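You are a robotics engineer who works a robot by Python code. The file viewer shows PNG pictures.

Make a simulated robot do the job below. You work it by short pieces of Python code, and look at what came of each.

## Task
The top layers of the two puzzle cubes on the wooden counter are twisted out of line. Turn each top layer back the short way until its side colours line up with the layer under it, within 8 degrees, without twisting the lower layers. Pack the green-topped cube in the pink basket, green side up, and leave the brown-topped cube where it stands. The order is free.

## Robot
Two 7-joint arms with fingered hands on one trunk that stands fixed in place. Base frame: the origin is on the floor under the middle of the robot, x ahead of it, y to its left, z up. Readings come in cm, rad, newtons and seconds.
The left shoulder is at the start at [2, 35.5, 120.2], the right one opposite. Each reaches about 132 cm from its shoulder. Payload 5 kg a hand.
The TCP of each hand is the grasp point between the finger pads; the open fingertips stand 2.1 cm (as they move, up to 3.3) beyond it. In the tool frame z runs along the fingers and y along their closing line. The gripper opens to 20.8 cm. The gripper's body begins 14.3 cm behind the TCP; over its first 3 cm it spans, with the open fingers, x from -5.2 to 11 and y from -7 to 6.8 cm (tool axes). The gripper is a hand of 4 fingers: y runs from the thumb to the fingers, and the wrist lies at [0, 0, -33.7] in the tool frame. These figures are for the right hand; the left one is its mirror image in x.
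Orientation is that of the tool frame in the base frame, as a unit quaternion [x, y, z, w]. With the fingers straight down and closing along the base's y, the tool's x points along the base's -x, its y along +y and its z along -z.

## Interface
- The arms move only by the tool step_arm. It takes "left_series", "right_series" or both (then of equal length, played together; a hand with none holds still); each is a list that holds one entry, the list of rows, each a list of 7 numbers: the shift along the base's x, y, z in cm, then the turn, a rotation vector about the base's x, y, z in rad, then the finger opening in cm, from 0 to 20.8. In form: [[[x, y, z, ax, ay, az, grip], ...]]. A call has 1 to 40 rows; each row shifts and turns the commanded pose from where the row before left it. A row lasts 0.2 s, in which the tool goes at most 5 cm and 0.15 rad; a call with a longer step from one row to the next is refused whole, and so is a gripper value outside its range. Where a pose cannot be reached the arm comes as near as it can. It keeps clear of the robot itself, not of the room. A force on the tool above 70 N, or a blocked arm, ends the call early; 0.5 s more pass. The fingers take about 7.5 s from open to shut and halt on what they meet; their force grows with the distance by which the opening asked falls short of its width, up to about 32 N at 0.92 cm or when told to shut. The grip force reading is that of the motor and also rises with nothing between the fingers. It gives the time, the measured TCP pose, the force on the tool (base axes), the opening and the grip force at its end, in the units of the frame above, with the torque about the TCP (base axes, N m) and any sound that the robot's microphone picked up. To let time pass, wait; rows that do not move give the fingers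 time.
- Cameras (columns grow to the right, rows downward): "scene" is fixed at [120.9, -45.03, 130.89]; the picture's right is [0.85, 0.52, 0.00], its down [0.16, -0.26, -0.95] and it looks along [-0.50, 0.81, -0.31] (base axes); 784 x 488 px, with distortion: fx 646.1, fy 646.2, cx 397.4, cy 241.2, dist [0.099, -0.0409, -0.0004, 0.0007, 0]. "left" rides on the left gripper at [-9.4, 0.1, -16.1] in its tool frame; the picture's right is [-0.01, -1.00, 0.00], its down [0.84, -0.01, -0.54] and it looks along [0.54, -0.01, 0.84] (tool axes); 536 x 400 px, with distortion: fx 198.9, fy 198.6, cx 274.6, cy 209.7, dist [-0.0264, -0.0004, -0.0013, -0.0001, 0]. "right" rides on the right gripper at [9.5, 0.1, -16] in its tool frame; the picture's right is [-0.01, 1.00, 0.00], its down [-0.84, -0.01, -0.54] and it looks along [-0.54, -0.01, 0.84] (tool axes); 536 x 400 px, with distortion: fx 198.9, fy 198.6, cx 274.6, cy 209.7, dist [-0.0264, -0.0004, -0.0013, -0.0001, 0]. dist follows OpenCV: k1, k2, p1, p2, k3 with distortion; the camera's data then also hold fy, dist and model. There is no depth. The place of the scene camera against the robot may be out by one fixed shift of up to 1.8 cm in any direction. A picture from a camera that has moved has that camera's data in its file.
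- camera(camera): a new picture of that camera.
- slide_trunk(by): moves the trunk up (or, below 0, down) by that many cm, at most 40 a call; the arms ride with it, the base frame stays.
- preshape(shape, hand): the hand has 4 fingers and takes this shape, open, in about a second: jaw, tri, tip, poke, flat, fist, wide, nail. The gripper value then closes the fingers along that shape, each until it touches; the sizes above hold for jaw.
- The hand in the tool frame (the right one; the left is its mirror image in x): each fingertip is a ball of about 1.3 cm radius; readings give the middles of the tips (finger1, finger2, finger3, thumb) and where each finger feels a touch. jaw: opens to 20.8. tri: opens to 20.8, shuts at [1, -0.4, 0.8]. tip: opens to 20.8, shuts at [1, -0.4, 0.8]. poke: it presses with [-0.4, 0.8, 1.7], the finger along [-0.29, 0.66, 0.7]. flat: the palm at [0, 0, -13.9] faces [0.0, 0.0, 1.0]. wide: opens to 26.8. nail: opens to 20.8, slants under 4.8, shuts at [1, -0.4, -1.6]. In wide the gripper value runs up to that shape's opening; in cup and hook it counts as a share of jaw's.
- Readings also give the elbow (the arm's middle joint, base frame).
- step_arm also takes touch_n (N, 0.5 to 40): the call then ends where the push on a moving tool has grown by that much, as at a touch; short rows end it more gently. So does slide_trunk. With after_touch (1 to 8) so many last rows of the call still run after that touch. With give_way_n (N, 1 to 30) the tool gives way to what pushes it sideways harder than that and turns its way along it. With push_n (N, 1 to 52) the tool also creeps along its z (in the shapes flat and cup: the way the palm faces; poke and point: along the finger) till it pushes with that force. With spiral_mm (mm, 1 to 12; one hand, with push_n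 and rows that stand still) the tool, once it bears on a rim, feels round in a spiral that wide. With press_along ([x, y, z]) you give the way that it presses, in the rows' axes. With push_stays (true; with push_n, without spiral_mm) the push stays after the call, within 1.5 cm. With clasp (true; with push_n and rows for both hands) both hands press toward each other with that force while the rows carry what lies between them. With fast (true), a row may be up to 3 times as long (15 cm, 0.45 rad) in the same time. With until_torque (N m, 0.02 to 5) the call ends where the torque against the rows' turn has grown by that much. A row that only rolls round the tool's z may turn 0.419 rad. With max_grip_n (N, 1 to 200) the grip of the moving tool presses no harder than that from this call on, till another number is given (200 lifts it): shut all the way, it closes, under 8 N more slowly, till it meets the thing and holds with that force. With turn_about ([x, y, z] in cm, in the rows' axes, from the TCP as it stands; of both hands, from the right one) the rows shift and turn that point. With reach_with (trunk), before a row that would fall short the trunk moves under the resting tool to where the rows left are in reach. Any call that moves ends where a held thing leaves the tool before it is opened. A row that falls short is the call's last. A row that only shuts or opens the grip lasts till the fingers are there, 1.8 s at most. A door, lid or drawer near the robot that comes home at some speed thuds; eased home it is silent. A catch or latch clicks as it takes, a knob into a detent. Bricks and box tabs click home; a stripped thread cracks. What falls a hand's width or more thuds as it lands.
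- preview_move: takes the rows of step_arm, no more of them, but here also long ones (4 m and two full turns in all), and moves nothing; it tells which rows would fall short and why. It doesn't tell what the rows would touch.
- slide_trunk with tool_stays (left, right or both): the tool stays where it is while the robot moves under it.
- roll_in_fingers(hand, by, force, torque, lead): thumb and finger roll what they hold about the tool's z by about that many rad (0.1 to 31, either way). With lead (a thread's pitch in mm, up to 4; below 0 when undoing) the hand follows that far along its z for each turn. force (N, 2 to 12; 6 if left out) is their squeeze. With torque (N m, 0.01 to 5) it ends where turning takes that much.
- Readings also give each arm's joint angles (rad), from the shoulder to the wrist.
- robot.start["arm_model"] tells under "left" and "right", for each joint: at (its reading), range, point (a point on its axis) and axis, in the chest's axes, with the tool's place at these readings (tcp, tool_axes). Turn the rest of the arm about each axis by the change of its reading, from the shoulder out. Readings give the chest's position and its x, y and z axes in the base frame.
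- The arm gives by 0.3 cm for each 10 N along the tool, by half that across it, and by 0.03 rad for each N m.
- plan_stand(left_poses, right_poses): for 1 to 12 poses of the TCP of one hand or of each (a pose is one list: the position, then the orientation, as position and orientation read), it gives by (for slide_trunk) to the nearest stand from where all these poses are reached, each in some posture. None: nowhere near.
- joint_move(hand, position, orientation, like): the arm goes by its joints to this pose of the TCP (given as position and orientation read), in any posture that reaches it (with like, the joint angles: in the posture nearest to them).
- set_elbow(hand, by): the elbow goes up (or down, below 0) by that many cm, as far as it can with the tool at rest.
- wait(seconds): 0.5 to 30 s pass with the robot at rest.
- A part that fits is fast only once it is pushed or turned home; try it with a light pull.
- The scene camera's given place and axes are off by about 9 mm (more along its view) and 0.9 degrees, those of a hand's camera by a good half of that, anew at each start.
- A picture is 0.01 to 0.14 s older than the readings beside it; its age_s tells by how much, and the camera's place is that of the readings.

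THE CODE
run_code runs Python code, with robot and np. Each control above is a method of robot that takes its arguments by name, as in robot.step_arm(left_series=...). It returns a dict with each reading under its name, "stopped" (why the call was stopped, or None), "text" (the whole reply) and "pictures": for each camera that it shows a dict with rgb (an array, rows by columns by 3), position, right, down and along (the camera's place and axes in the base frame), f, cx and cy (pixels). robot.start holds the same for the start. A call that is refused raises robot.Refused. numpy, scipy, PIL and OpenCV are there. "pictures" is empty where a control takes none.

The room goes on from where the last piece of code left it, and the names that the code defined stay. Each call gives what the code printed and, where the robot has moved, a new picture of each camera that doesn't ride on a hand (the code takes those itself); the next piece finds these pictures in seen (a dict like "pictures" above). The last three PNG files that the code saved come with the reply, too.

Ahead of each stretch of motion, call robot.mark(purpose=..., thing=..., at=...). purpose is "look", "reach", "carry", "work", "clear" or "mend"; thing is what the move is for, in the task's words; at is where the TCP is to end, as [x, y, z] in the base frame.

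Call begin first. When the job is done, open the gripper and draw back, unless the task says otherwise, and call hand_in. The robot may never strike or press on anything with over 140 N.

Request:
begin()

```text
The code runs in /workdir/runs/start0.
clock: 0.0
left_position: [73.34, 35.51, 109.33]
left_orientation: [0.0, 1.0, 0.0, 0.001]
left_force: [0.3, -0.3, -0.3]
left_torque: [0.03, 0.01, 0.01]
left_grip_width: 20.77
left_finger_force: 0.1
left_shape: jaw
left_fingertips: [[-2.92, 11.64, 0.81], [2.91, 11.66, 0.84], [2.95, -11.72, 0.85], [-2.89, -11.73, 0.84]]
left_joint angles: [1.707, 0.728, -1.312, 1.562, -1.466, 1.918, -0.705]
left_elbow: [41.95, 66.37, 126.73]
right_position: [67.5, -0.07, 117.67]
right_orientation: [-0.163, 0.987, 0.0, -0.001]
right_force: [0.2, -0.1, -0.2]
right_torque: [-0.02, 0.0, 0.0]
right_grip_width: 20.76
right_finger_force: 0.0
right_shape: jaw
right_fingertips: [[2.88, 11.66, 0.97], [-2.92, 11.6, 0.91], [-2.91, -11.53, 0.93], [2.87, -11.76, 0.82]]
right_joint angles: [2.112, 0.19, -1.714, 1.367, -1.045, 1.648, 2.403]
right_elbow: [45.54, -41.71, 145.91]
trunk travel left (down, up): [-58.0, 4.1]
chest position: [-0.13, -0.02, 120.25]
chest axes: [[1.0, 0.0, -0.0006], [0.0, 1.0, 0.0], [0.0006, 0.0, 1.0]]
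at 0 s; pictures: scene
```

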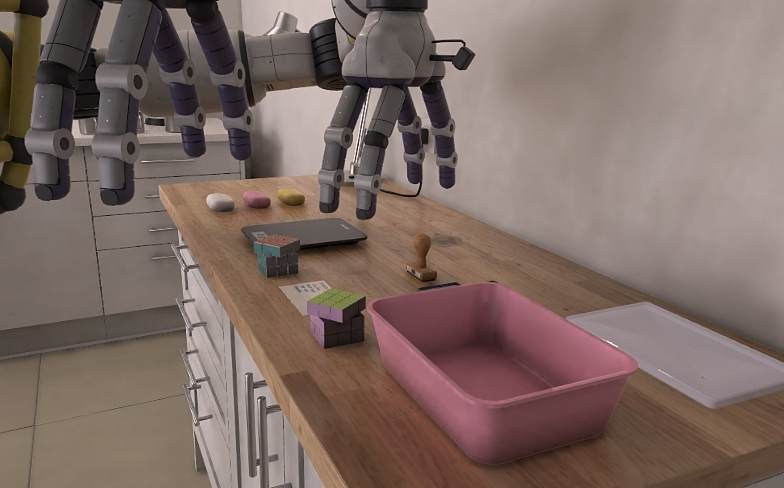

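```python
import numpy as np, cv2, json
from PIL import Image
print(robot.start.keys())
print(robot.start['arm_model'])
P={}
for c in ['scene','left','right']:
    r=robot.camera(camera=c)
    p=r['pictures'][c]; P[c]=p
    print(c,{k:v for k,v in p.items() if k!='rgb'})
def save(p,name,scale=2,crop=None):
    im=p['rgb']
    if crop: im=im[crop[1]:crop[3],crop[0]:crop[2]]
    Image.fromarray(cv2.resize(im,None,fx=scale,fy=scale,interpolation=cv2.INTER_CUBIC)).save(name)
save(P['scene'],'s.png',6,(230,210,400,360))
save(P['left'],'l.png',2); save(P['right'],'r.png',2)
```

```text
dict_keys(['stopped', 'text', 'clock', 'left_position', 'left_orientation', 'left_force', 'left_torque', 'left_grip_width', 'left_finger_force', 'left_shape', 'left_fingertips', 'left_joint angles', 'left_elbow', 'right_position', 'right_orientation', 'right_force', 'right_torque', 'right_grip_width', 'right_finger_force', 'right_shape', 'right_fingertips', 'right_joint angles', 'right_elbow', 'trunk travel left (down, up)', 'chest position', 'chest axes', 'pictures', 'arm_model'])
{'left': {'at': [1.70711, 0.72745, -1.31266, 1.56155, -1.46677, 1.91829, -0.70476], 'range': [[-1.15192, 2.96706], [-0.40143, 2.56563], [-2.56563, 2.56563], [0.03491, 2.51327], [-2.86234, 2.86234], [-2.00713, 2.00713], [-3.00197, 3.00197]], 'point': [[2.0, 26.86, 0.0], [2.0, 35.53, 0.0], [13.32, 45.7, 1.55], [41.95, 66.73, 6.44], [53.85, 58.45, 11.94], [73.33, 35.55, 22.85], [73.34, 35.55, 17.35]], 'axis': [[0.0, -1.0, 0.0], [-0.1359, 0.0, 0.9907], [-0.74, -0.6649, -0.1015], [0.2996, -0.1907, -0.9348], [-0.609, 0.716, -0.3412], [0.7616, 0.6481, 0.0007], [-0.001, 0.0001, 1.0]], 'slides': [False, False, False, False, False, False, False], 'tcp': [73.37, 35.54, -10.86], 'tool_axes': [[-1.0, -0.0004, -0.001], [-0.0004, 1.0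, -0.0001], [0.001, -0.0001, -1.0]]}, 'right': {'at': [2.11115, 0.19007, -1.71356, 1.36624, -1.04615, 1.64777, 2.40297], 'range': [[-1.15192, 2.96706], [-0.40143, 2.56563], [-2.56563, 2.56563], [0.03491, 2.51327], [-2.86234, 2.86234], [-2.00713, 2.00713], [-3.00197, 3.00197]], 'point': [[2.0, -26.86, 0.0], [2.0, -35.53, 0.0], [14.88, -38.42, 7.72], [45.78, -41.55, 25.65], [54.69, -29.22, 28.67], [67.47, 0.0, 31.15], [67.48, 0.0, 25.65]], 'axis': [[0.0, -1.0, 0.0], [0.5145, 0.0, -0.8575], [0.8421, -0.1889, 0.5052], [-0.4862, 0.1397, 0.8626], [0.3997, 0.9134, 0.0774], [-0.9161, 0.4009, -0.0007], [0.0008, 0.0002, -1.0]], 'slides': [False, False, False, False, False, False, False], 'tcp': [67.5, 0.0, -2.57], 'tool_axes': [[-0.9473, -0.3204, -0.0008], [-0.3204, 0.9473, -0.0001], [0.0008, 0.0002, -1.0]]}}
scene {'position': array([120.9 , -45.03, 130.89]), 'right': array([0.8525, 0.5228, 0.    ]), 'down': array([ 0.1602, -0.2612, -0.9519]), 'along': array([-0.4977,  0.8115, -0.3064]), 'f': 646.1, 'cx': 397.4, 'cy': 241.2, 'fy': 646.2, 'dist': array([ 0.099 , -0.0409, -0.0004,  0.0007,  0.    ]), 'model': 'radial', 'age_s': 0.094}
left {'position': array([ 82.89,  35.51, 125.33]), 'right': array([ 0.016 , -0.9999,  0.    ]), 'down': array([-0.8423, -0.0135,  0.5387]), 'along': array([-0.5387, -0.0087, -0.8425]), 'f': 198.9, 'cx': 274.6, 'cy': 209.7, 'fy': 198.6, 'dist': array([-0.0264, -0.0004, -0.0013, -0.0001,  0.    ]), 'model': 'radial', 'age_s': 0.103}
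right {'position': array([ 58.39,  -3.  , 133.69]), 'right': array([-3.060e-01,  9.521e-01, -4.000e-04]), 'down': array([0.8028, 0.2583, 0.5375]), 'along': array([ 0.5118,  0.1642, -0.8433]), 'f': 198.9, 'cx': 274.6, 'cy': 209.7, 'fy': 198.6, 'dist': array([-0.0264, -0.0004, -0.0013, -0.0001,  0.    ]), 'model': 'radial', 'age_s': 0.106}
at 0 s; pictures: s.png, l.png, r.png
```

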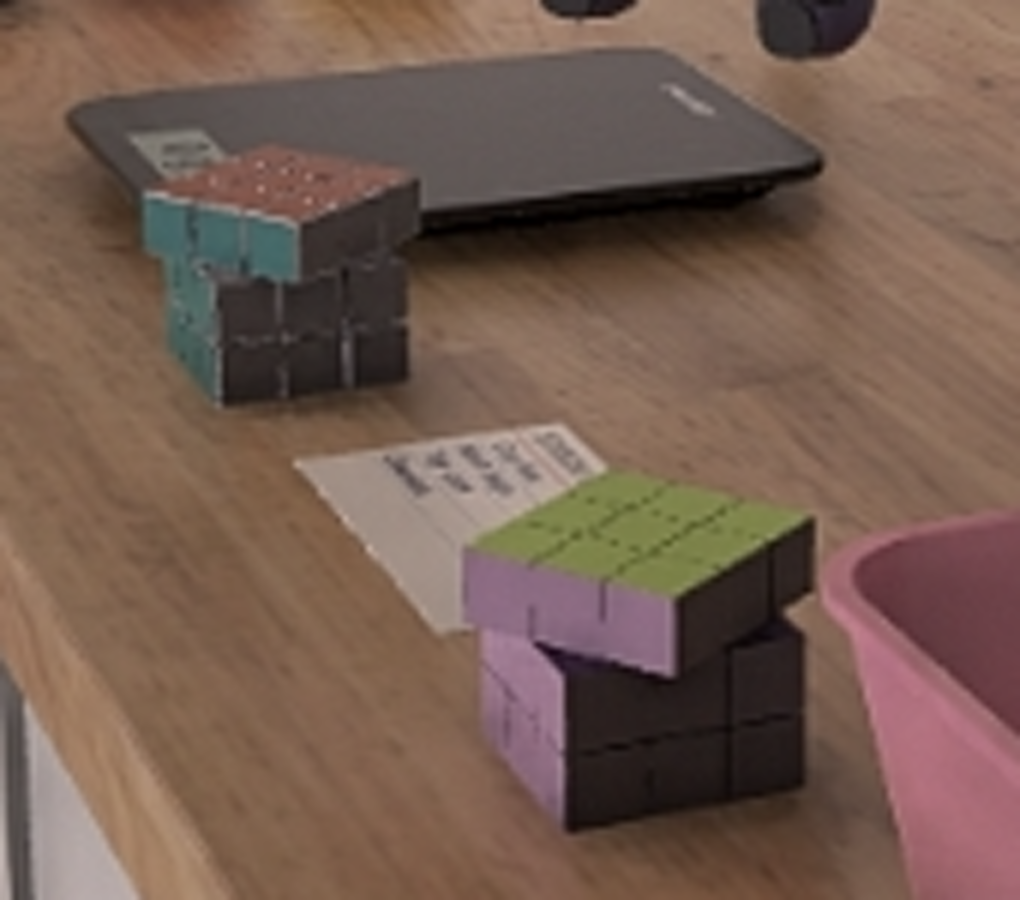

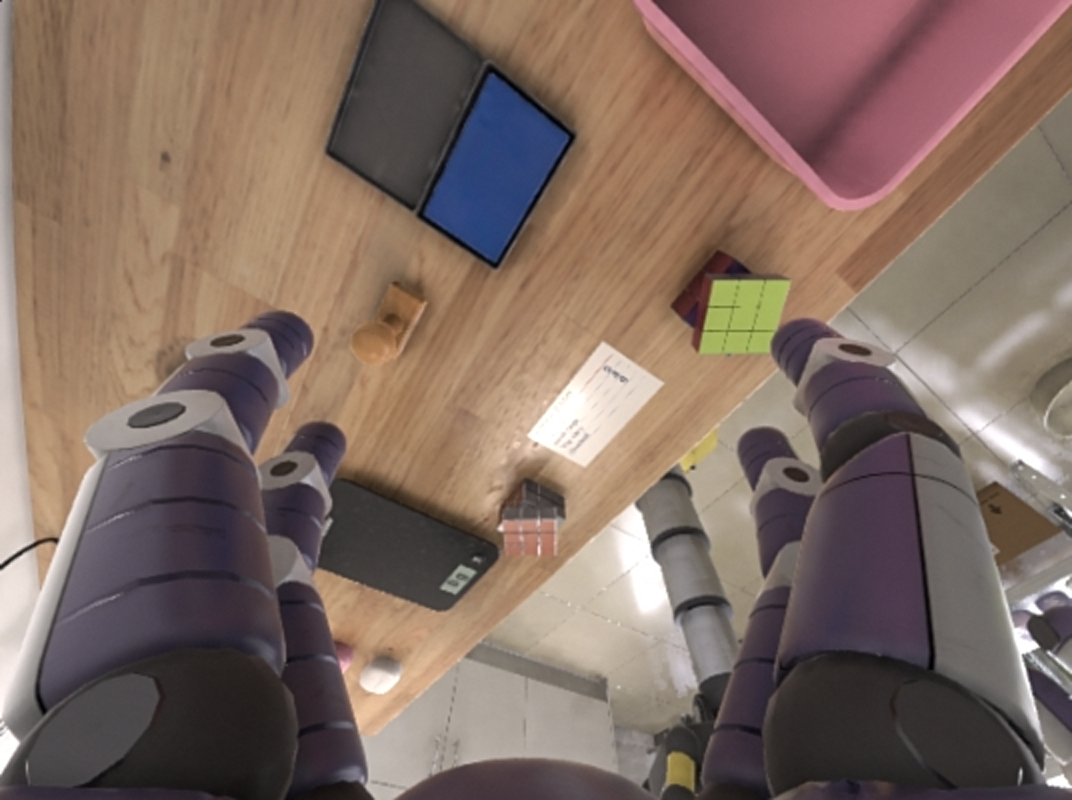

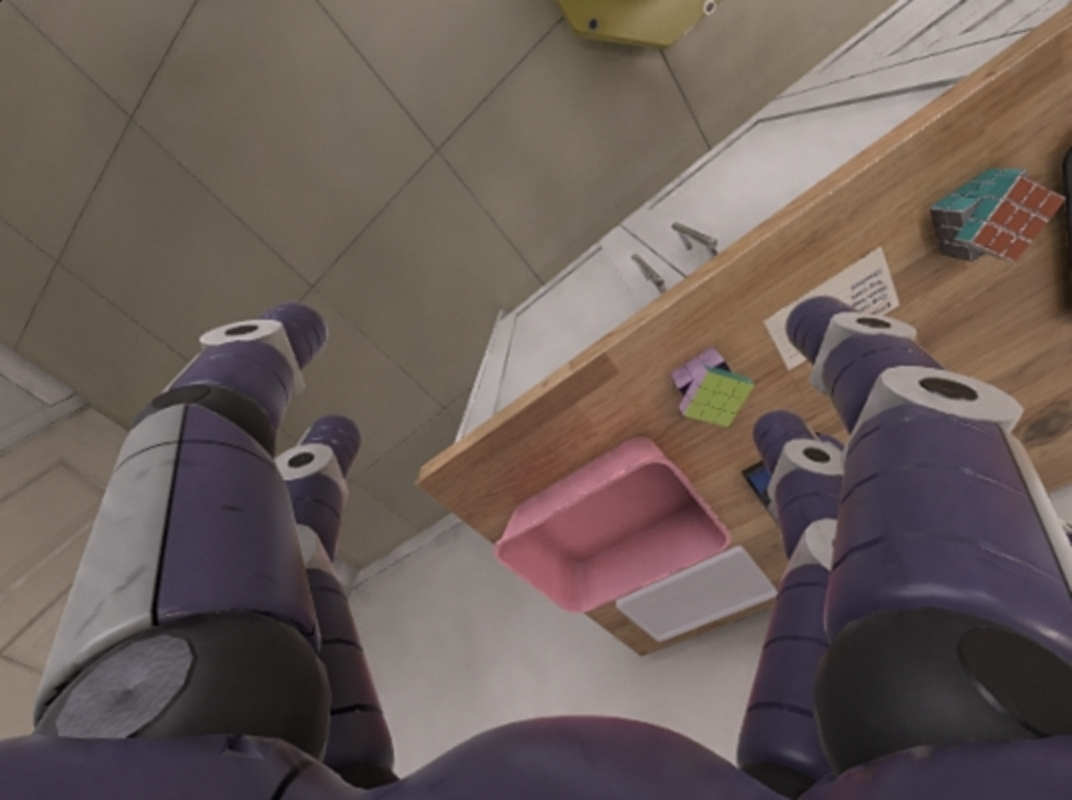

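```python
def crop(p,box,scale=10,grid=True):
    x0,y0,x1,y1=box
    im=cv2.resize(p['rgb'][y0:y1,x0:x1],None,fx=scale,fy=scale,interpolation=cv2.INTER_CUBIC).copy()
    if grid:
        for x in range((x0//10+1)*10,x1,10):
            X=int((x-x0+0.5)*scale); cv2.line(im,(X,0),(X,8),(255,255,0),1); cv2.putText(im,str(x),(X-12,20),0,0.4,(255,255,0),1)
        for y in range((y0//10+1)*10,y1,10):
            Y=int((y-y0+0.5)*scale); cv2.line(im,(0,Y),(8,Y),(255,255,0),1); cv2.putText(im,str(y),(10,Y+4),0,0.4,(255,255,0),1)
    return im
a=crop(P['left'],(325,115,405,190),10); b=crop(P['left'],(230,222,310,297),10)
Image.fromarray(np.hstack([a,b])).save('l.png')
a=crop(P['right'],(320,160,400,235),10); b=crop(P['right'],(456,70,536,145),10)
Image.fromarray(np.hstack([a,b])).save('r.png')
a=crop(P['scene'],(295,280,375,355),10); b=crop(P['scene'],(240,220,320,295),10)
Image.fromarray(np.hstack([a,b])).save('s.png')
```

```text
at 0 s; pictures: l.png, r.png, s.png
```

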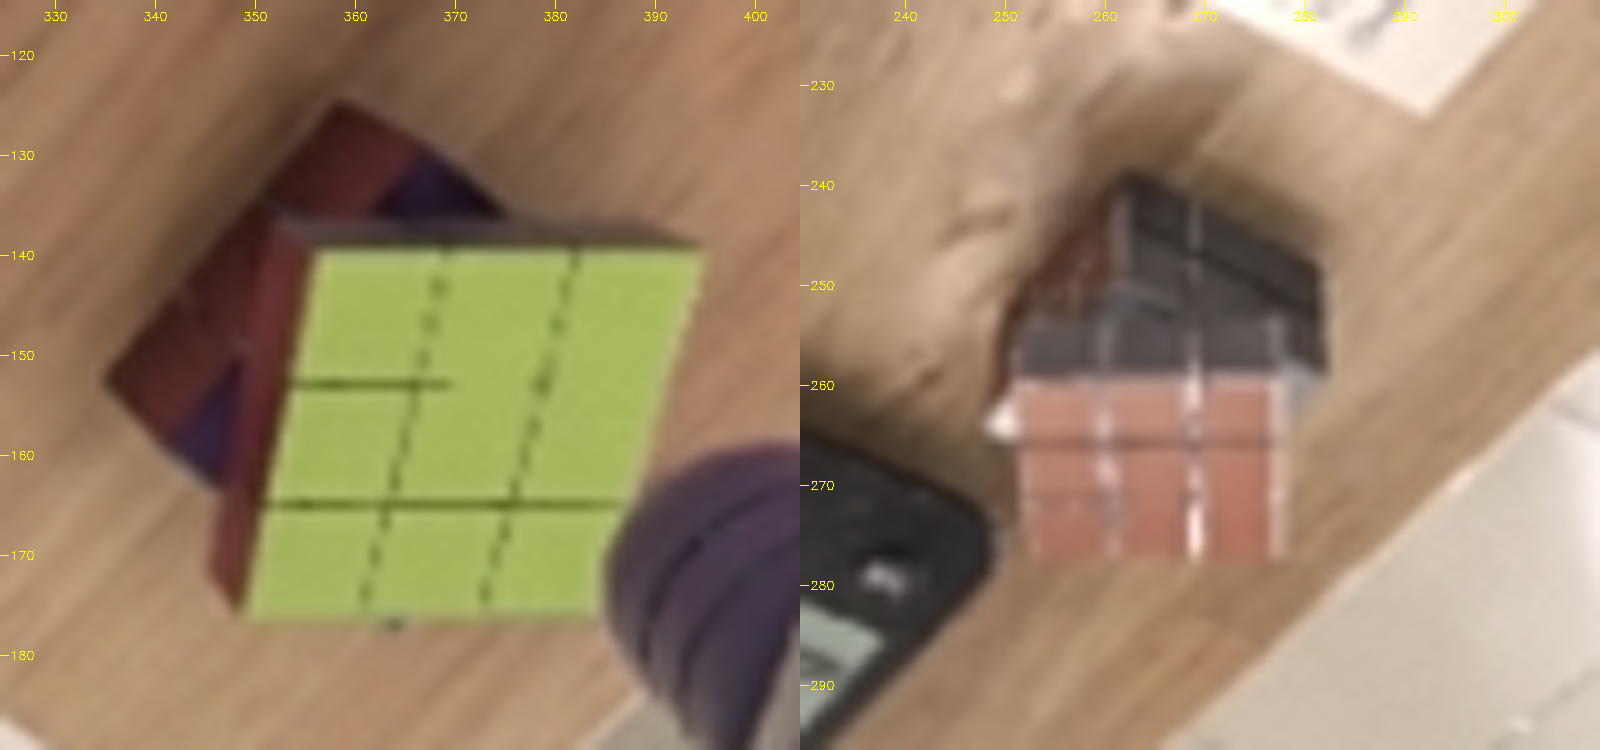

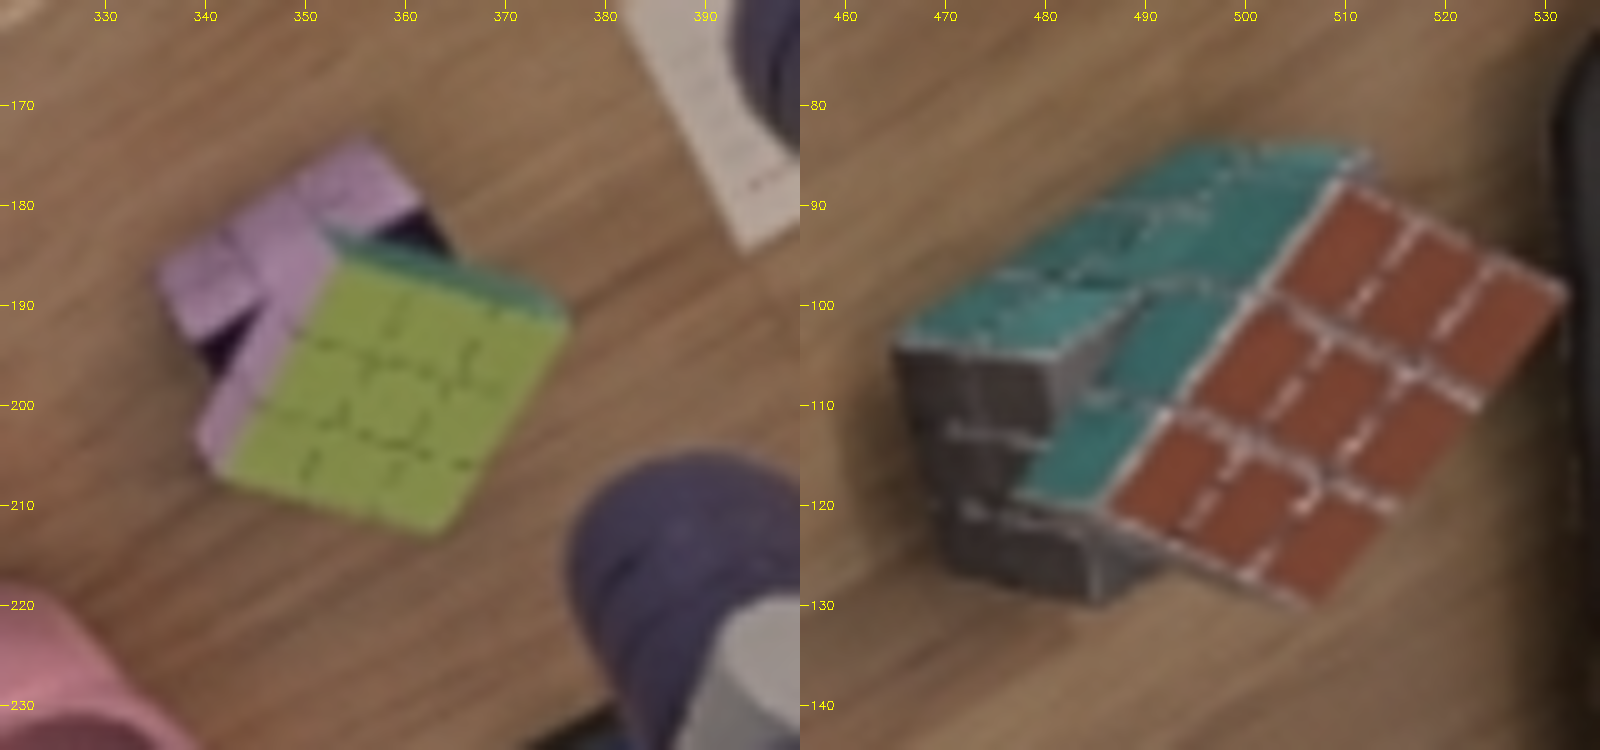

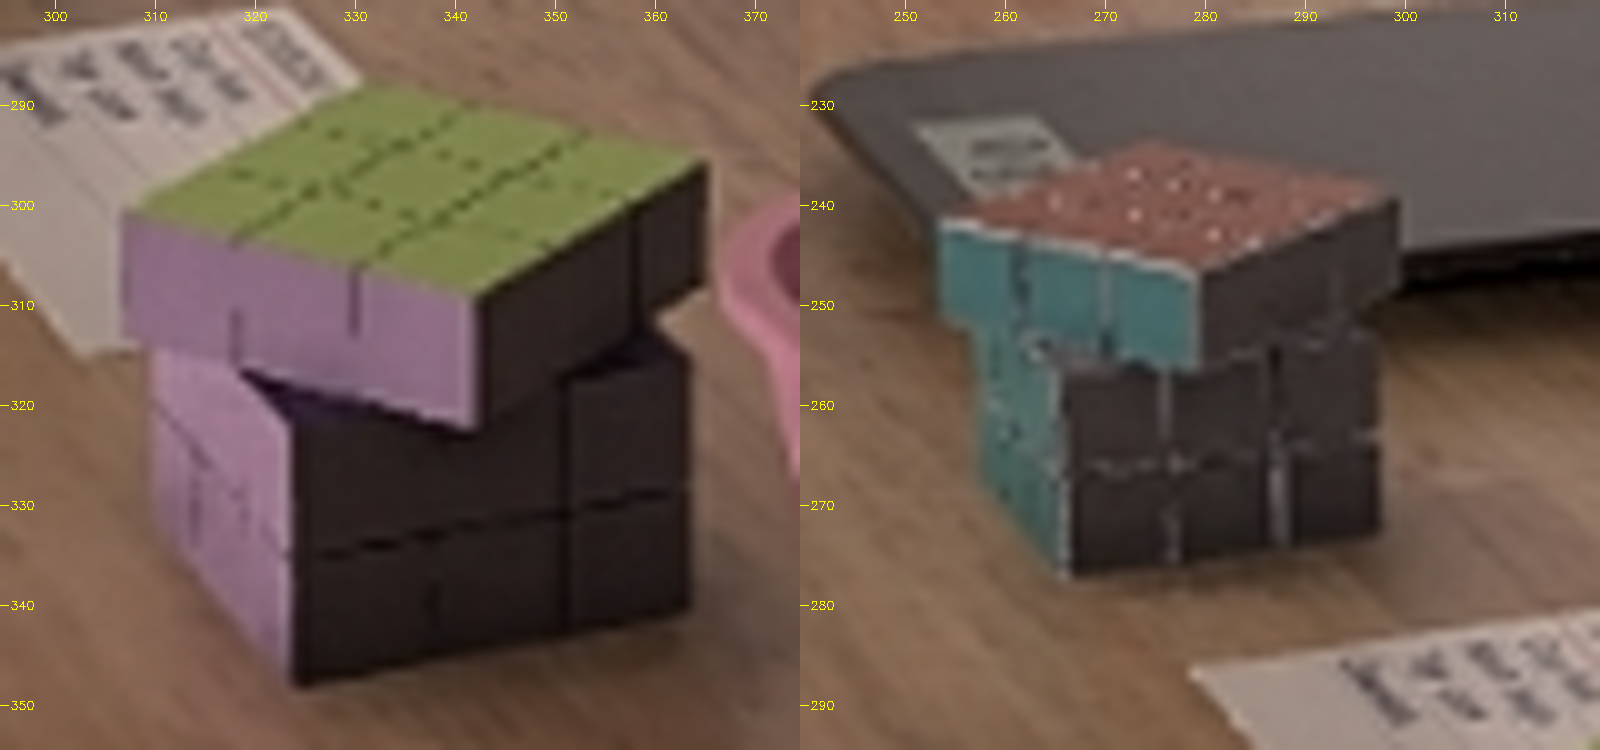

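```python
from scipy.spatial.transform import Rotation as Rot
from scipy.optimize import least_squares
np.set_printoptions(precision=3,suppress=True,linewidth=150)
def camRT(p,corr=None):
    R=np.array([p['right'],p['down'],p['along']]).T; t=np.array(p['position'],float)
    if corr is not None:
        t=t+R@corr[:3]; R=R@Rot.from_rotvec(corr[3:]).as_matrix()
    return R,t
def K(p): return np.array([[p['f'],0,p['cx']],[0,p['fy'],p['cy']],[0,0,1]])
def proj(p,X,corr=None):
    R,t=camRT(p,corr); Xc=(np.atleast_2d(X)-t)@R
    return cv2.projectPoints(Xc.astype(float),np.zeros(3),np.zeros(3),K(p),np.array(p['dist']))[0][:,0]
def ray(p,uv,corr=None):
    R,t=camRT(p,corr); n=cv2.undistortPoints(np.array([[uv]],float),K(p),np.array(p['dist']))[0,0]
    d=R@np.array([n[0],n[1],1]); return t,d/np.linalg.norm(d)
def onz(p,uv,z,corr=None):
    t,d=ray(p,uv,corr); return t+d*(z-t[2])/d[2]
def cpt(c,z0,part,a,b,h):
    x,y,s,yb,yt=c; yaw=yt if part=='t' else yb
    return np.array([x+s/2*(a*np.cos(yaw)-b*np.sin(yaw)),y+s/2*(a*np.sin(yaw)+b*np.cos(yaw)),z0+s*h/3])
obs=[]
def add(cube,cam,org,L,xo=0):
    for part,a,b,h,X,Y in L: obs.append((cube,cam,part,a,b,h,np.array([org[0]+(X-xo)/10-.5,org[1]+Y/10-.5])))
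add(0,'left',(325,115),[('t',1,1,3,318,250),('t',1,-1,3,705,248),('t',-1,1,3,243,620),('b',1,1,0,340,98),('b',-1,1,0,103,380),('b',1,1,2,428,148),('b',-1,1,2,168,445),('t',1,1,2,275,215),('t',-1,1,2,208,570)])
add(0,'right',(320,160),[('t',-1,-1,3,342,258),('t',-1,1,3,572,322),('t',1,1,3,440,537),('t',1,-1,3,218,478),('b',-1,-1,0,362,135),('b',1,-1,0,152,272),('b',-1,-1,2,423,205),('b',1,-1,2,195,343),('t',-1,-1,2,320,228),('t',1,-1,2,195,440)])
add(0,'scene',(295,280),[('t',-1,-1,3,122,210),('t',1,-1,3,478,298),('t',1,1,3,708,160),('t',-1,1,3,372,82),('t',-1,-1,2,122,335),('t',1,-1,2,478,432),('t',1,1,2,706,288),('b',1,-1,0,295,688),('b',1,1,0,692,608),('b',-1,-1,0,155,510),('b',1,-1,2,292,422),('b',1,1,2,690,355)])
add(1,'left',(230,222),[('t',1,1,3,1015,378),('t',1,-1,3,1285,374),('t',-1,-1,3,1283,558),('t',-1,1,3,1030,560),('t',1,1,2,1020,320),('t',1,-1,2,1282,315),('b',1,1,0,1120,170),('b',1,-1,0,1320,265),('b',1,-1,2,1328,375),('b',-1,1,2,985,425)],800)
add(1,'right',(456,70),[('t',-1,-1,3,1340,178),('t',-1,1,3,1570,290),('t',1,1,3,1315,610),('t',1,-1,3,1100,510),('b',1,-1,0,893,340),('b',1,1,0,945,570),('b',-1,-1,0,1190,145),('b',1,-1,2,1050,358),('b',1,1,2,1097,603)],800)
add(1,'scene',(240,220),[('t',-1,-1,3,940,220),('t',1,-1,3,1197,272),('t',1,1,3,1398,195),('t',-1,1,3,1150,140),('t',-1,-1,2,940,320),('t',1,-1,2,1197,372),('b',1,-1,0,1066,580),('b',1,1,0,1380,532),('b',-1,-1,0,980,470),('b',1,-1,2,1060,368),('b',1,1,2,1378,335)],800)
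h2=lambda X,Y:np.array([X/2-.25,Y/2-.25]); s6=lambda X,Y:np.array([230+X/6-.5,210+Y/6-.5])
pap=[[('left',h2(663,384)),('right',h2(764,321)),('scene',s6(443,633))],[('left',h2(585,466)),('right',h2(881,247)),('scene',s6(294,462))],[('left',h2(604,342)),('right',h2(789,369))],[('left',h2(528,435)),('scene',s6(562,421))]]
cams=['left','right','scene']
def unpack(v): return v[0],[v[1:6],v[6:11]],{c:v[11+6*i:17+6*i] for i,c in enumerate(cams)},v[29:].reshape(-1,2)
def res(v):
    z0,C,co,pp=unpack(v); r=[]
    for cube,cam,part,a,b,h,uv in obs: r+=list((proj(P[cam],cpt(C[cube],z0,part,a,b,h),co[cam])[0]-uv)/0.5)
    for q,L in zip(pp,pap):
        for cam,uv in L: r+=list((proj(P[cam],[q[0],q[1],z0],co[cam])[0]-uv)/0.8)
    for c in cams:
        k=1 if c=='scene' else .55
        r+=list(co[c][:3]/((1.0 if c=='scene' else .3)))+list(co[c][3:]/(0.01*k))
    return np.array(r)
v0=np.r_[90,75,20,5.7,-.7,0,50,38,5.7,-.7,0,np.zeros(18),[65,30]*4]
S=least_squares(res,v0); z0,C,CO,pp=unpack(S.x)
sd=np.sqrt(np.diag(np.linalg.inv(S.jac.T@S.jac)))
print(z0,[np.r_[c[:3],np.degrees(c[3:])] for c in C],CO,pp,np.sqrt(np.mean(S.fun**2)),sd[:11],sep='\n')
save(P['scene'],'s.png',2)
```

```text
90.81066500949407
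[array([ 73.451,  20.947,   5.598, -33.528,   1.269]), array([ 49.113,  37.067,   5.511, -33.42 ,   1.539])]
{'left': array([-0.081,  0.199,  0.107,  0.001,  0.003,  0.001]), 'right': array([-0.139,  0.194, -0.016, -0.003,  0.   ,  0.001]), 'scene': array([ 0.395,  1.473,  0.322,  0.014,  0.02 , -0.015])}
[[65.063 24.151]
 [54.489 31.104]
 [69.181 30.337]
 [58.719 37.43 ]]
0.613007191641078
[0.404 0.244 0.25  0.05  0.008 0.007 0.34  0.332 0.051 0.009 0.008]
at 0 s; pictures: s.png
```

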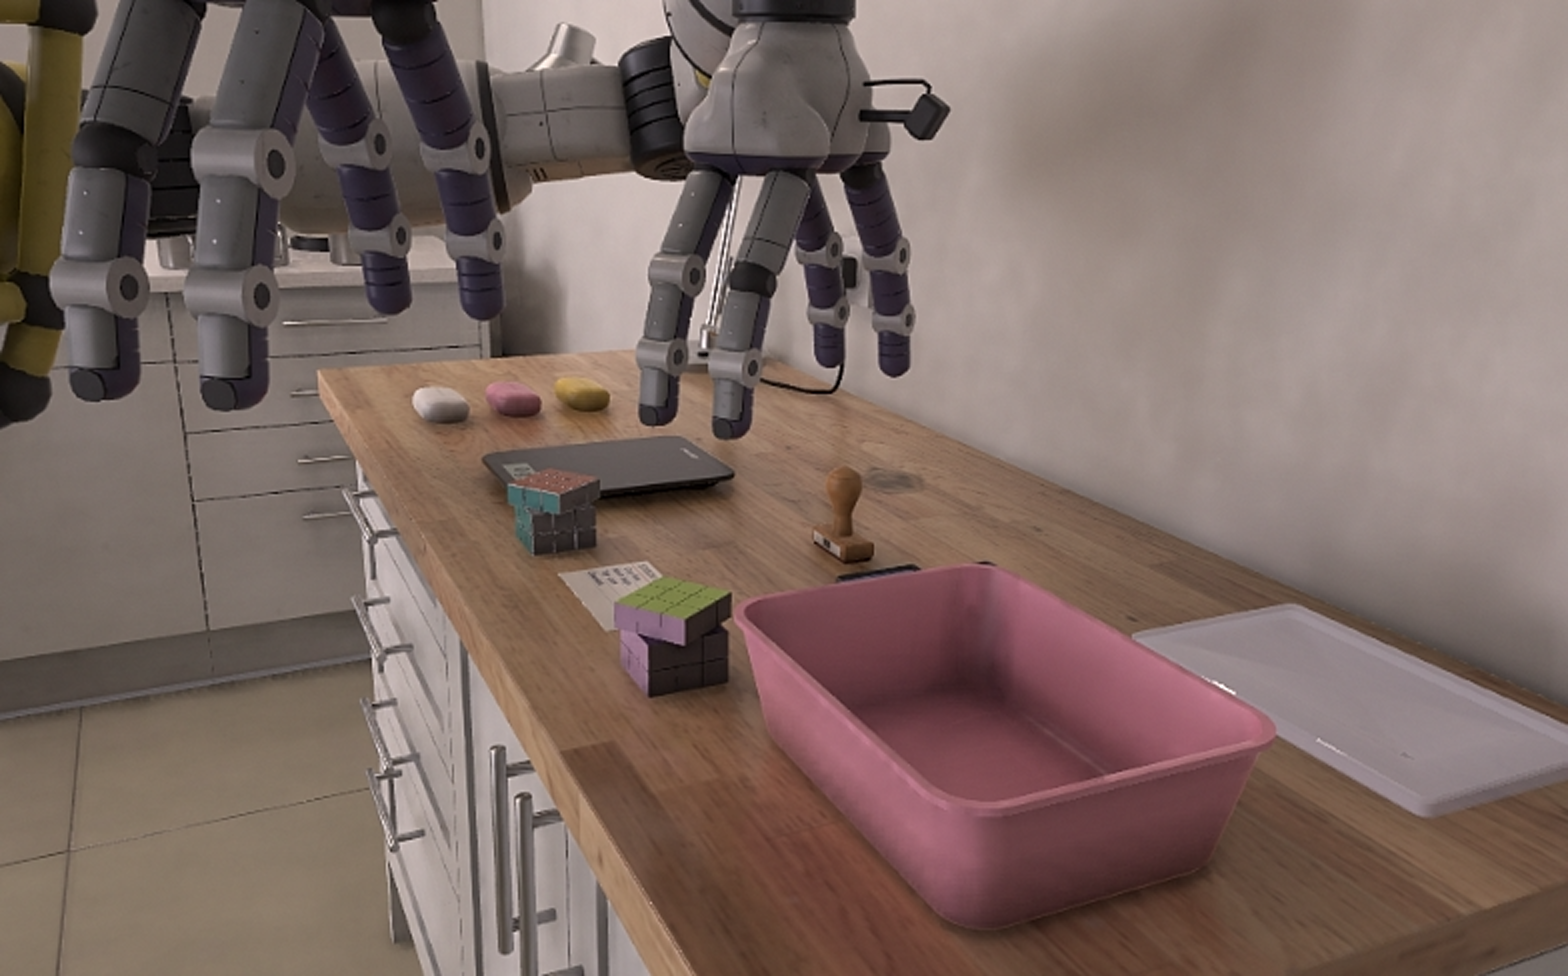

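```python
ya=np.radians(-33.5); U=np.array([np.cos(ya),np.sin(ya),0]); V=np.array([-np.sin(ya),np.cos(ya),0]); Z=np.array([0,0,1.])
uv=lambda X:np.array([np.dot(X,U),np.dot(X,V),X[2]])
xyz=lambda u,v,z:u*U+v*V+z*Z
def tri(L):
    A=np.zeros((3,3));b=np.zeros(3)
    for t,d in L:
        M=np.eye(3)-np.outer(d,d);A+=M;b+=M@t
    X=np.linalg.solve(A,b); return X,[round(float(np.linalg.norm(np.cross(X-t,d))),2) for t,d in L]
R2=lambda c,X,Y:ray(P[c],h2(X,Y),CO[c])
O2=lambda c,X,Y,z:uv(onz(P[c],h2(X,Y),z,CO[c]))
print('cubes',[uv(np.r_[c[:2],0]) for c in C])
print('edge',O2('left',850,302,z0),O2('left',640,497,z0),O2('left',460,660,z0),O2('right',418,483,z0),O2('scene',318,370,z0),O2('scene',692,974,z0))
print('scale',[O2('left',*q,z0+1.8) for q in [(500,548),(445,612),(340,478)]],[O2('scene',*q,z0+1.8) for q in [(482,456),(735,474),(678,435)]])
X,e=tri([R2('left',373,343),R2('scene',843,484)]);print('stamp',uv(X),e)
for a,b in [((643,437),(735,607)),((731,541),(990,563)),((575,612),(1276,728)),((495,548),(975,812))]:
    X,e=tri([R2('right',*a),R2('scene',*b)]);print('basket',uv(X),X,e)
print('basket bottom',[O2('scene',*q,z0) for q in [(770,738),(965,928),(1210,868)]])
for a,b in [((634,257),(497,748)),((674,226),(410,720))]:
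    X,e=tri([R2('right',*a),R2('scene',*b)]);print('handle',uv(X),e)
Image.fromarray(crop(P['right'],(230,90,400,330),5)).save('r.png')
```

```text
cubes [array([49.689, 58.008,  0.   ]), array([20.496, 58.017,  0.   ])]
edge [56.24  47.863 90.811] [28.251 47.816 90.811] [-17.836  47.75   90.811] [89.333 47.895 90.811] [-58.374  47.739  90.811] [79.265 47.759 90.811]
scale [array([13.125, 57.821, 92.611]), array([-3.307, 57.267, 92.611]), array([13.062, 77.934, 92.611])] [array([-2.245, 56.887, 92.611]), array([13.231, 78.228, 92.611]), array([-2.799, 78.329, 92.611])]
stamp [32.504 79.96  96.88 ] [0.03, 0.03]
basket [58.57  57.523 98.118] [80.589 15.641 98.118] [1.4, 1.4]
basket [57.947 77.594 98.638] [91.148 32.722 98.638] [0.21, 0.21]
basket [83.554 77.227 98.898] [112.299  18.282  98.898] [0.14, 0.14]
basket [83.579 59.353 98.298] [102.454   3.363  98.298] [0.31, 0.31]
basket bottom [array([60.785, 60.15 , 90.811]), array([81.524, 60.881, 90.811]), array([82.324, 75.328, 90.811])]
handle [48.67  44.225 86.854] [1.85, 1.85]
handle [43.661 41.716 87.982] [0.28, 0.28]
at 0 s; pictures: r.png
```

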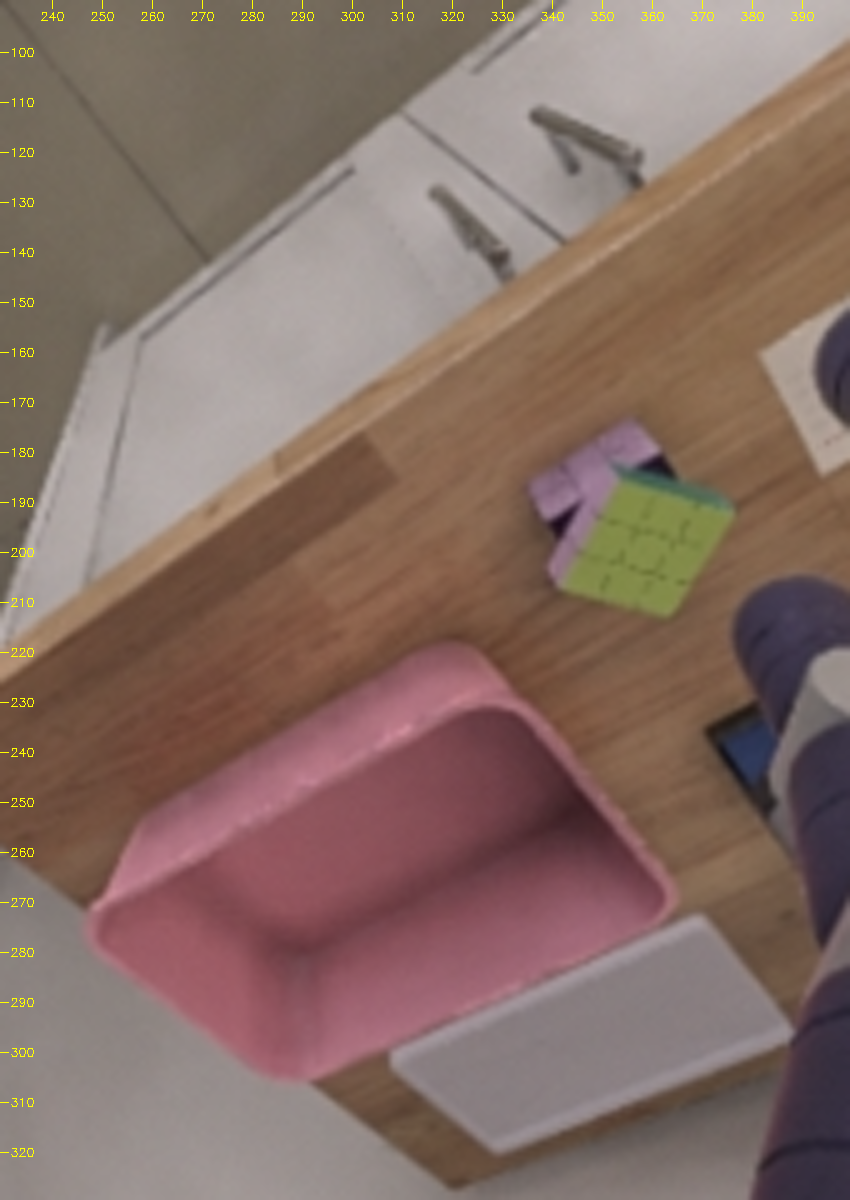

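```python
def Rright(th,yaw=0):
    th=np.radians(th); z=V*np.cos(th)-Z*np.sin(th); x=-Z*np.cos(th)-V*np.sin(th); y=np.cross(z,x)
    return Rot.from_rotvec(Z*np.radians(yaw))*Rot.from_matrix(np.array([x,y,z]).T)
def Rdown(yaw): return Rot.from_rotvec(Z*np.radians(yaw))*Rot.from_quat([0,1,0,0])
pose=lambda p,R:[float(a) for a in np.r_[p,R.as_quat()]]
rp=[pose(xyz(u,v,z0+4),Rright(18)) for u in (20.5,49.7) for v in (48,57)]
lp=[pose(xyz(u,58,z0+5.7),Rdown(y)) for u in (20.5,49.7) for y in (1.4,-33.5)]+[pose(xyz(68,68,z0+6),Rdown(-33.5))]
print(robot.plan_stand(left_poses=lp,right_poses=rp)['text'])
robot.mark(purpose='reach',thing='lower layers of the brown-topped cube',at=[float(a) for a in xyz(20.5,57,z0+4)])
r=robot.preshape(shape='tip',hand='right'); print(r['text'])
p=robot.camera(camera='right')['pictures']['right']; save(p,'r.png',2)
```

```text
by: None
clock: 0.9
left_position: [73.34, 35.52, 109.33]
left_orientation: [0.0, 1.0, 0.0, 0.001]
left_force: [0.8, 0.8, -0.3]
left_torque: [0.0, -0.02, 0.01]
left_grip_width: 20.77
left_finger_force: 0.1
left_shape: jaw
left_fingertips: [[-2.92, 11.64, 0.81], [2.91, 11.66, 0.84], [2.95, -11.72, 0.85], [-2.89, -11.73, 0.84]]
left_joint angles: [1.707, 0.728, -1.312, 1.562, -1.466, 1.918, -0.705]
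left_elbow: [41.95, 66.37, 126.73]
right_position: [67.5, -0.07, 117.67]
right_orientation: [-0.163, 0.987, 0.0, -0.001]
right_force: [0.1, 0.3, 0.8]
right_torque: [-0.04, -0.05, -0.02]
right_grip_width: 20.76
right_finger_force: 0.0
right_shape: tip
right_fingertips: [[2.88, 11.66, 0.97], [-2.92, 11.6, 0.91], [-2.91, -11.53, 0.93], [2.87, -11.76, 0.82]]
right_joint angles: [2.112, 0.19, -1.714, 1.367, -1.045, 1.648, 2.403]
right_elbow: [45.54, -41.71, 145.91]
trunk travel left (down, up): [-58.0, 4.1]
chest position: [-0.12, -0.02, 120.25]
chest axes: [[1.0, 0.0, -0.0007], [0.0, 1.0, 0.0], [0.0007, 0.0, 1.0]]
at 1 s; pictures: scene, r.png
```

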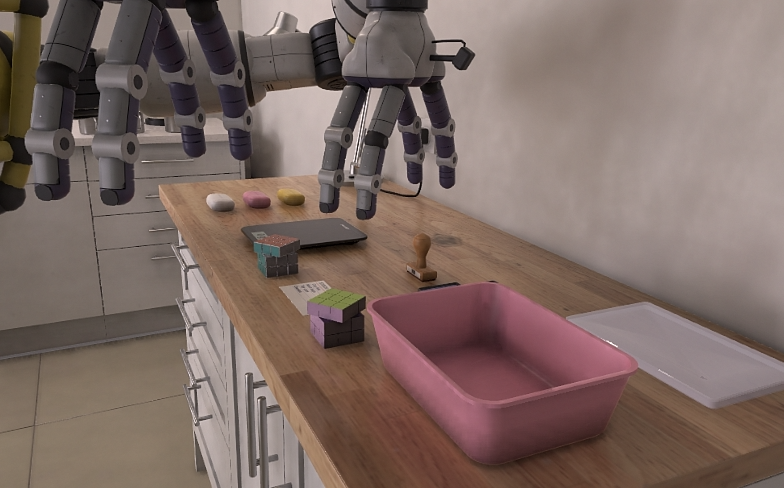

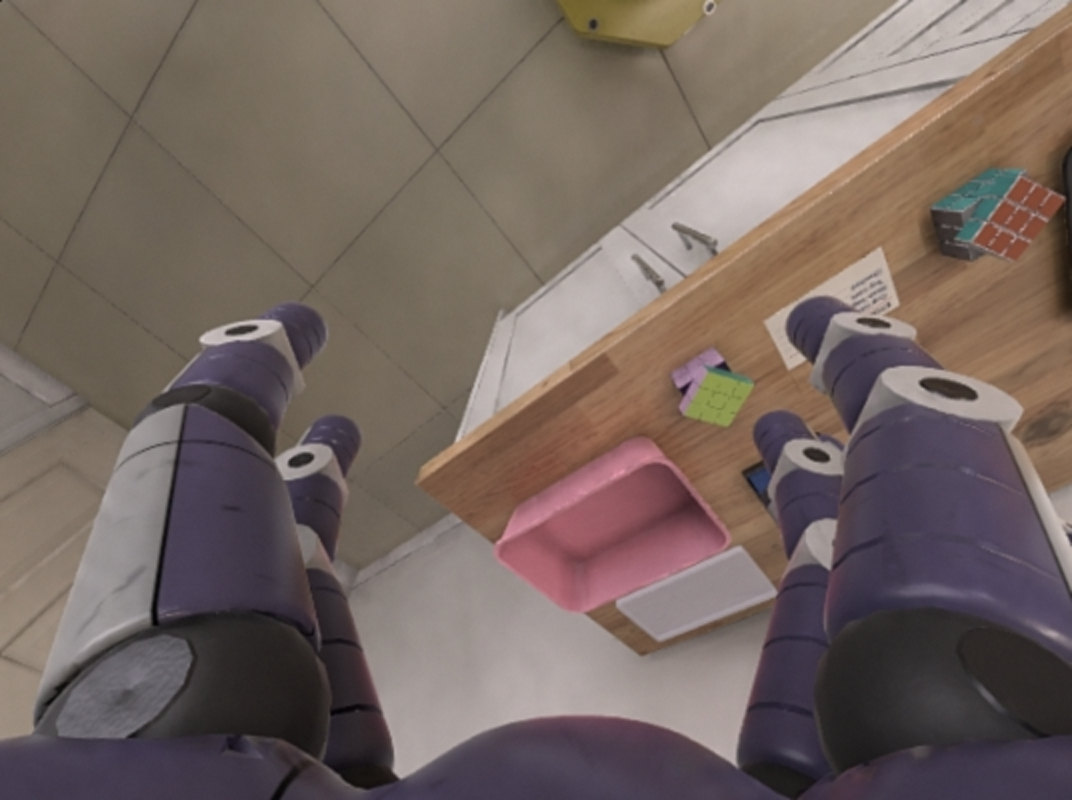

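```python
for q in rp: print('R',np.array(q),robot.plan_stand(right_poses=[q])['text'])
for q in lp: print('L',np.array(q),robot.plan_stand(left_poses=[q])['text'])
AM=robot.start['arm_model']
def fk(hand,q,chest=np.array([-0.12,-0.02,120.25])):
    m=AM[hand]; R=np.eye(3); t=np.zeros(3); pts=[]
    for i in range(7):
        p=np.array(m['point'][i]); a=np.array(m['axis'][i]); pts.append(R@p+t+chest)
        Ri=Rot.from_rotvec(a/np.linalg.norm(a)*(q[i]-m['at'][i])).as_matrix()
        t=t+R@(p-Ri@p); R=R@Ri
    return R@np.array(m['tcp'])+t+chest,R@np.array(m['tool_axes']).T,np.array(pts)
def ik(hand,p,Rt,q0,chest=np.array([-0.12,-0.02,120.25])):
    rg=np.array(AM[hand]['range'])
    def f(q):
        pp,RR,_=fk(hand,q,chest); return np.r_[pp-p,30*(Rot.from_matrix(RR)*Rt.inv()).as_rotvec(),0.05*(q-q0)]
    s=least_squares(f,np.clip(q0,rg[:,0]+.03,rg[:,1]-.03),bounds=(rg[:,0]+.02,rg[:,1]-.02)); return s.x,np.linalg.norm(s.fun[:6])
for h,L in (('right',rp),('left',lp)):
    for q in L:
        a,e=ik(h,np.array(q[:3]),Rot.from_quat(q[3:]),np.array(AM[h]['at'])); print(h,a,round(e,2),fk(h,a)[2][3],fk(h,a)[2][5])
```

```text
R [43.588 28.712 94.811 -0.383  0.713  0.278  0.518] by: 0.0
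R [48.555 36.217 94.811 -0.383  0.713  0.278  0.518] by: 0.0
R [67.937 12.595 94.811 -0.383  0.713  0.278  0.518] by: 0.0
R [72.905 20.1   94.811 -0.383  0.713  0.278  0.518] by: 0.0
L [49.107 37.051 96.511 -0.012  1.     0.     0.   ] by: 0.0
L [49.107 37.051 96.511  0.288  0.958  0.     0.   ] by: 0.0
L [73.456 20.934 96.511 -0.012  1.     0.     0.   ] by: 0.0
L [73.456 20.934 96.511  0.288  0.958  0.     0.   ] by: 0.0
L [94.236 19.173 96.811  0.288  0.958  0.     0.   ] by: None
right [ 1.436  0.102 -1.695  2.283 -2.842  1.214  2.982] 4.83 [ 52.425 -37.079 112.92 ] [ 28.07    3.318 111.485]
right [ 1.456  0.004 -1.705  2.075 -2.842  1.097  2.982] 4.05 [ 52.462 -32.1   113.897] [ 32.662  10.595 110.405]
right [ 1.057  0.571 -1.336  2.108 -2.737  0.664  2.374] 0.0 [ 41.333 -60.062  98.956] [ 50.231 -14.144 105.23 ]
right [ 1.11   0.408 -1.361  1.917 -2.721  0.642  2.366] 0.0 [ 45.414 -52.45   99.512] [ 55.198  -6.639 105.23 ]
left [ 1.575  1.082 -1.336  2.269 -1.415  1.751 -0.345] 0.0 [ 29.018  78.794 121.22 ] [ 49.101  37.059 130.221]
left [ 1.554  1.079 -1.312  2.269 -1.419  1.762 -0.952] 0.0 [ 29.123  78.736 120.741] [ 49.105  37.059 130.221]
left [ 1.576  0.551 -1.38   1.598 -1.561  1.764 -0.498] 0.0 [ 47.201  59.091 121.177] [ 73.45   20.942 130.221]
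left [ 1.575  0.551 -1.379  1.598 -1.562  1.765 -1.107] 0.0 [ 47.207  59.082 121.134] [ 73.454  20.941 130.221]
left [ 1.64   0.169 -1.449  0.72  -1.626  1.71  -1.604] 0.0 [ 52.585  40.433 124.216] [ 94.234  19.178 130.521]
at 1 s; pictures: scene
```

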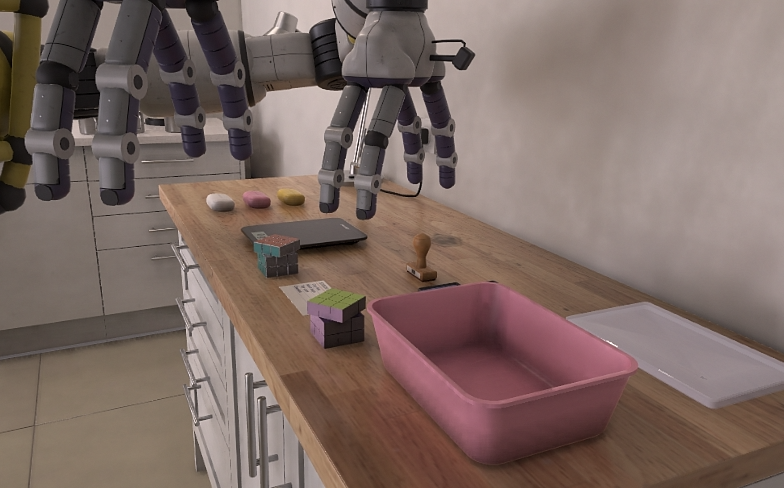

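```python
from scipy.spatial.transform import Slerp
def Rup(th,yaw=0): return Rright(th,yaw)*Rot.from_rotvec([0,0,np.pi])
def RL(alpha): return Rdown(alpha-123.5)   # alpha: closing line (tool +y) angle in the counter frame
st=r
def cur(h): return np.array(st[h+'_position']),Rot.from_quat(st[h+'_orientation'])
CMD={h:cur(h) for h in ('left','right')}
def rows_from(h,poses,grips):
    p0,R0=CMD[h]; out=[]
    for (p,R),g in zip(poses,grips):
        out.append([float(a) for a in np.r_[p-p0,(R*R0.inv()).as_rotvec(),g]]); p0,R0=p,R
    return out
def ease(n):
    t=np.arange(1,n+1)/n; return 0.5*t+0.5*(3*t**2-2*t**3)
def line(a,b,n,via=None):
    sl=Slerp([0,1],Rot.concatenate([a[1],b[1]])); out=[]
    for s in np.clip(ease(n),0,1):
        p=a[0]*(1-s)+b[0]*s if via is None else a[0]*(1-s)**2+2*s*(1-s)*via+b[0]*s**2
        out.append((p,sl(s)))
    return out
def tcp_for(tipworld,R,tiptool): return tipworld-R.apply(tiptool)
for name,R,tt in (('up',Rup(7),[-2.9,0,1.8]),('down',Rright(7),[2.9,0,1.8])):
    pre=(tcp_for(xyz(20.5,50,z0+4),R,tt),R)
    print(name,'angle',(R*CMD['right'][1].inv()).magnitude(),pre[0])
    path=line(CMD['right'],pre,26)
    more=[(tcp_for(xyz(u,v,z0+2.1),R,tt),R) for u,v in ((20.5,57),(20.5,50),(49.7,50),(49.7,57))]
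    print(robot.preview_move(right_series=[rows_from('right',path+more,[8]*30)])['text'])
    q=np.array(st['right_joint angles'])
    for i,(p,RR) in enumerate(path+more):
        q,e=ik('right',p,RR,q)
        if i%5==0 or i>24: pts=fk('right',q)[2]; print(i,q,round(e,2),uv(pts[3]),uv(pts[5]))
for u,v,z,al in ((68,68,6,90),(68,68,16,90),(64,68,6,90),(64,68,16,90),(68,68,6,0),(68,68,6,45),(66,68,6,135)):
    print(u,v,z,al,robot.plan_stand(left_poses=[pose(xyz(u,v,z0+z),RL(al))])['text'])
```

```text
up angle 2.6515601341772865 [43.9   29.184 97.908]
every row is in reach
right fingertips at the last pose, as now bent (base frame): [[82.5, 13.6, 98.7], [82.1, 13.0, 92.9], [62.8, 25.8, 92.9], [63.0, 26.4, 98.7]]
0 [ 2.1    0.197 -1.71   1.366 -1.023  1.632  2.441] 0.0 [ 61.412  -9.599 145.383] [ 56.83   37.04  150.941]
5 [ 2.018  0.285 -1.682  1.471 -0.891  1.422  2.765] 0.0 [ 64.835 -12.659 141.498] [ 59.353  34.002 145.951]
10 [ 2.128  0.385 -1.974  1.755 -0.528  0.797  2.982] 0.0 [ 64.977 -18.759 144.673] [ 58.179  26.966 135.18 ]
15 [ 2.073  0.408 -2.098  2.106 -0.124  0.025  2.982] 0.0 [ 66.605 -19.286 141.729] [ 48.755  19.091 120.855]
20 [ 1.586  0.341 -1.869  2.303 -0.086 -0.736  2.982] 0.0 [ 69.793 -12.846 119.892] [ 33.443  15.07  108.643]
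25 [ 1.153  0.159 -1.743  2.291 -0.29  -1.177  2.982] 0.0 [62.217 -6.768 99.023] [ 20.504  15.098 102.02 ]
26 [ 1.13   0.085 -1.713  2.119 -0.283 -1.077  2.982] 0.0 [59.901 -3.792 97.969] [ 20.504  22.098 100.12 ]
27 [ 1.107  0.17  -1.749  2.273 -0.329 -1.151  2.968] 0.0 [61.617 -7.846 96.896] [ 20.504  15.098 100.12 ]
28 [ 1.167  0.603 -1.565  2.085 -0.2   -0.508  2.982] 0.0 [ 69.266 -27.754 102.966] [ 49.703  15.098 100.12 ]
29 [ 1.195  0.472 -1.565  1.942 -0.174 -0.495  2.982] 0.0 [ 68.68  -21.015 102.994] [ 49.704  22.098 100.12 ]
down angle 1.5679598946011186 [43.9   29.184 97.908]
right hand would fall short: row 21, 22, 23, 24, 25, 26, 27, 28, 29 (row 21: joint 5, 7 at its end (1 is at the shoulder); short by 1.7 cm and 0.07 rad; another posture of the arm reaches the last pose; with reach_with the robot looks for a place from which the rows are in reach)
right fingertips at the last pose, as now bent (base frame): [[62.8, 25.9, 92.9], [63.2, 26.4, 98.7], [82.5, 13.6, 98.7], [82.2, 12.9, 92.9]]
0 [ 2.112  0.203 -1.709  1.405 -1.06   1.613  2.415] 0.0 [ 61.298 -10.048 145.895] [ 55.264  36.483 150.952]
5 [ 2.115  0.283 -1.684  1.711 -1.22   1.342  2.557] 0.0 [ 62.917 -13.833 145.772] [ 47.327  30.703 146.574]
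10 [ 2.099  0.318 -1.708  2.05  -1.626  1.043  2.862] 0.0 [ 63.95  -15.221 144.809] [ 37.795  23.403 137.653]
15 [ 1.563  0.259 -1.453  2.296 -2.384  1.328  2.982] 0.0 [ 68.302  -8.829 120.306] [ 29.441  17.555 124.865]
20 [ 1.398  0.188 -1.585  2.342 -2.842  1.273  2.982] 2.56 [ 66.128  -5.923 111.49 ] [ 24.52   16.085 114.881]
25 [-0.341 -0.381 -0.765  2.28  -2.842  0.966  0.853] 1.92 [ -1.432 -17.975  75.685] [ 22.307  14.722 100.067]
26 [-0.2   -0.381 -0.772  2.106 -2.842  0.866  0.936] 2.31 [  3.893 -14.431  74.308] [22.865 21.72  97.978]
27 [-0.373 -0.381 -0.761  2.264 -2.842  0.938  0.821] 1.39 [ -2.593 -18.757  76.112] [21.75  14.796 98.666]
28 [ 0.143 -0.254 -0.291  2.085 -2.46   1.127  0.903] 0.0 [ 22.308 -11.299  72.188] [ 49.691  15.099 100.124]
29 [ 0.212 -0.32  -0.324  1.941 -2.515  1.062  0.889] 0.0 [23.024 -6.829 74.064] [ 49.691  22.099 100.124]
68 68 6 90 by: None
68 68 16 90 by: None
64 68 6 90 by: 0.0
64 68 16 90 by: 0.0
68 68 6 0 by: None
68 68 6 45 by: None
66 68 6 135 by: 0.0
at 1 s; pictures: scene
```

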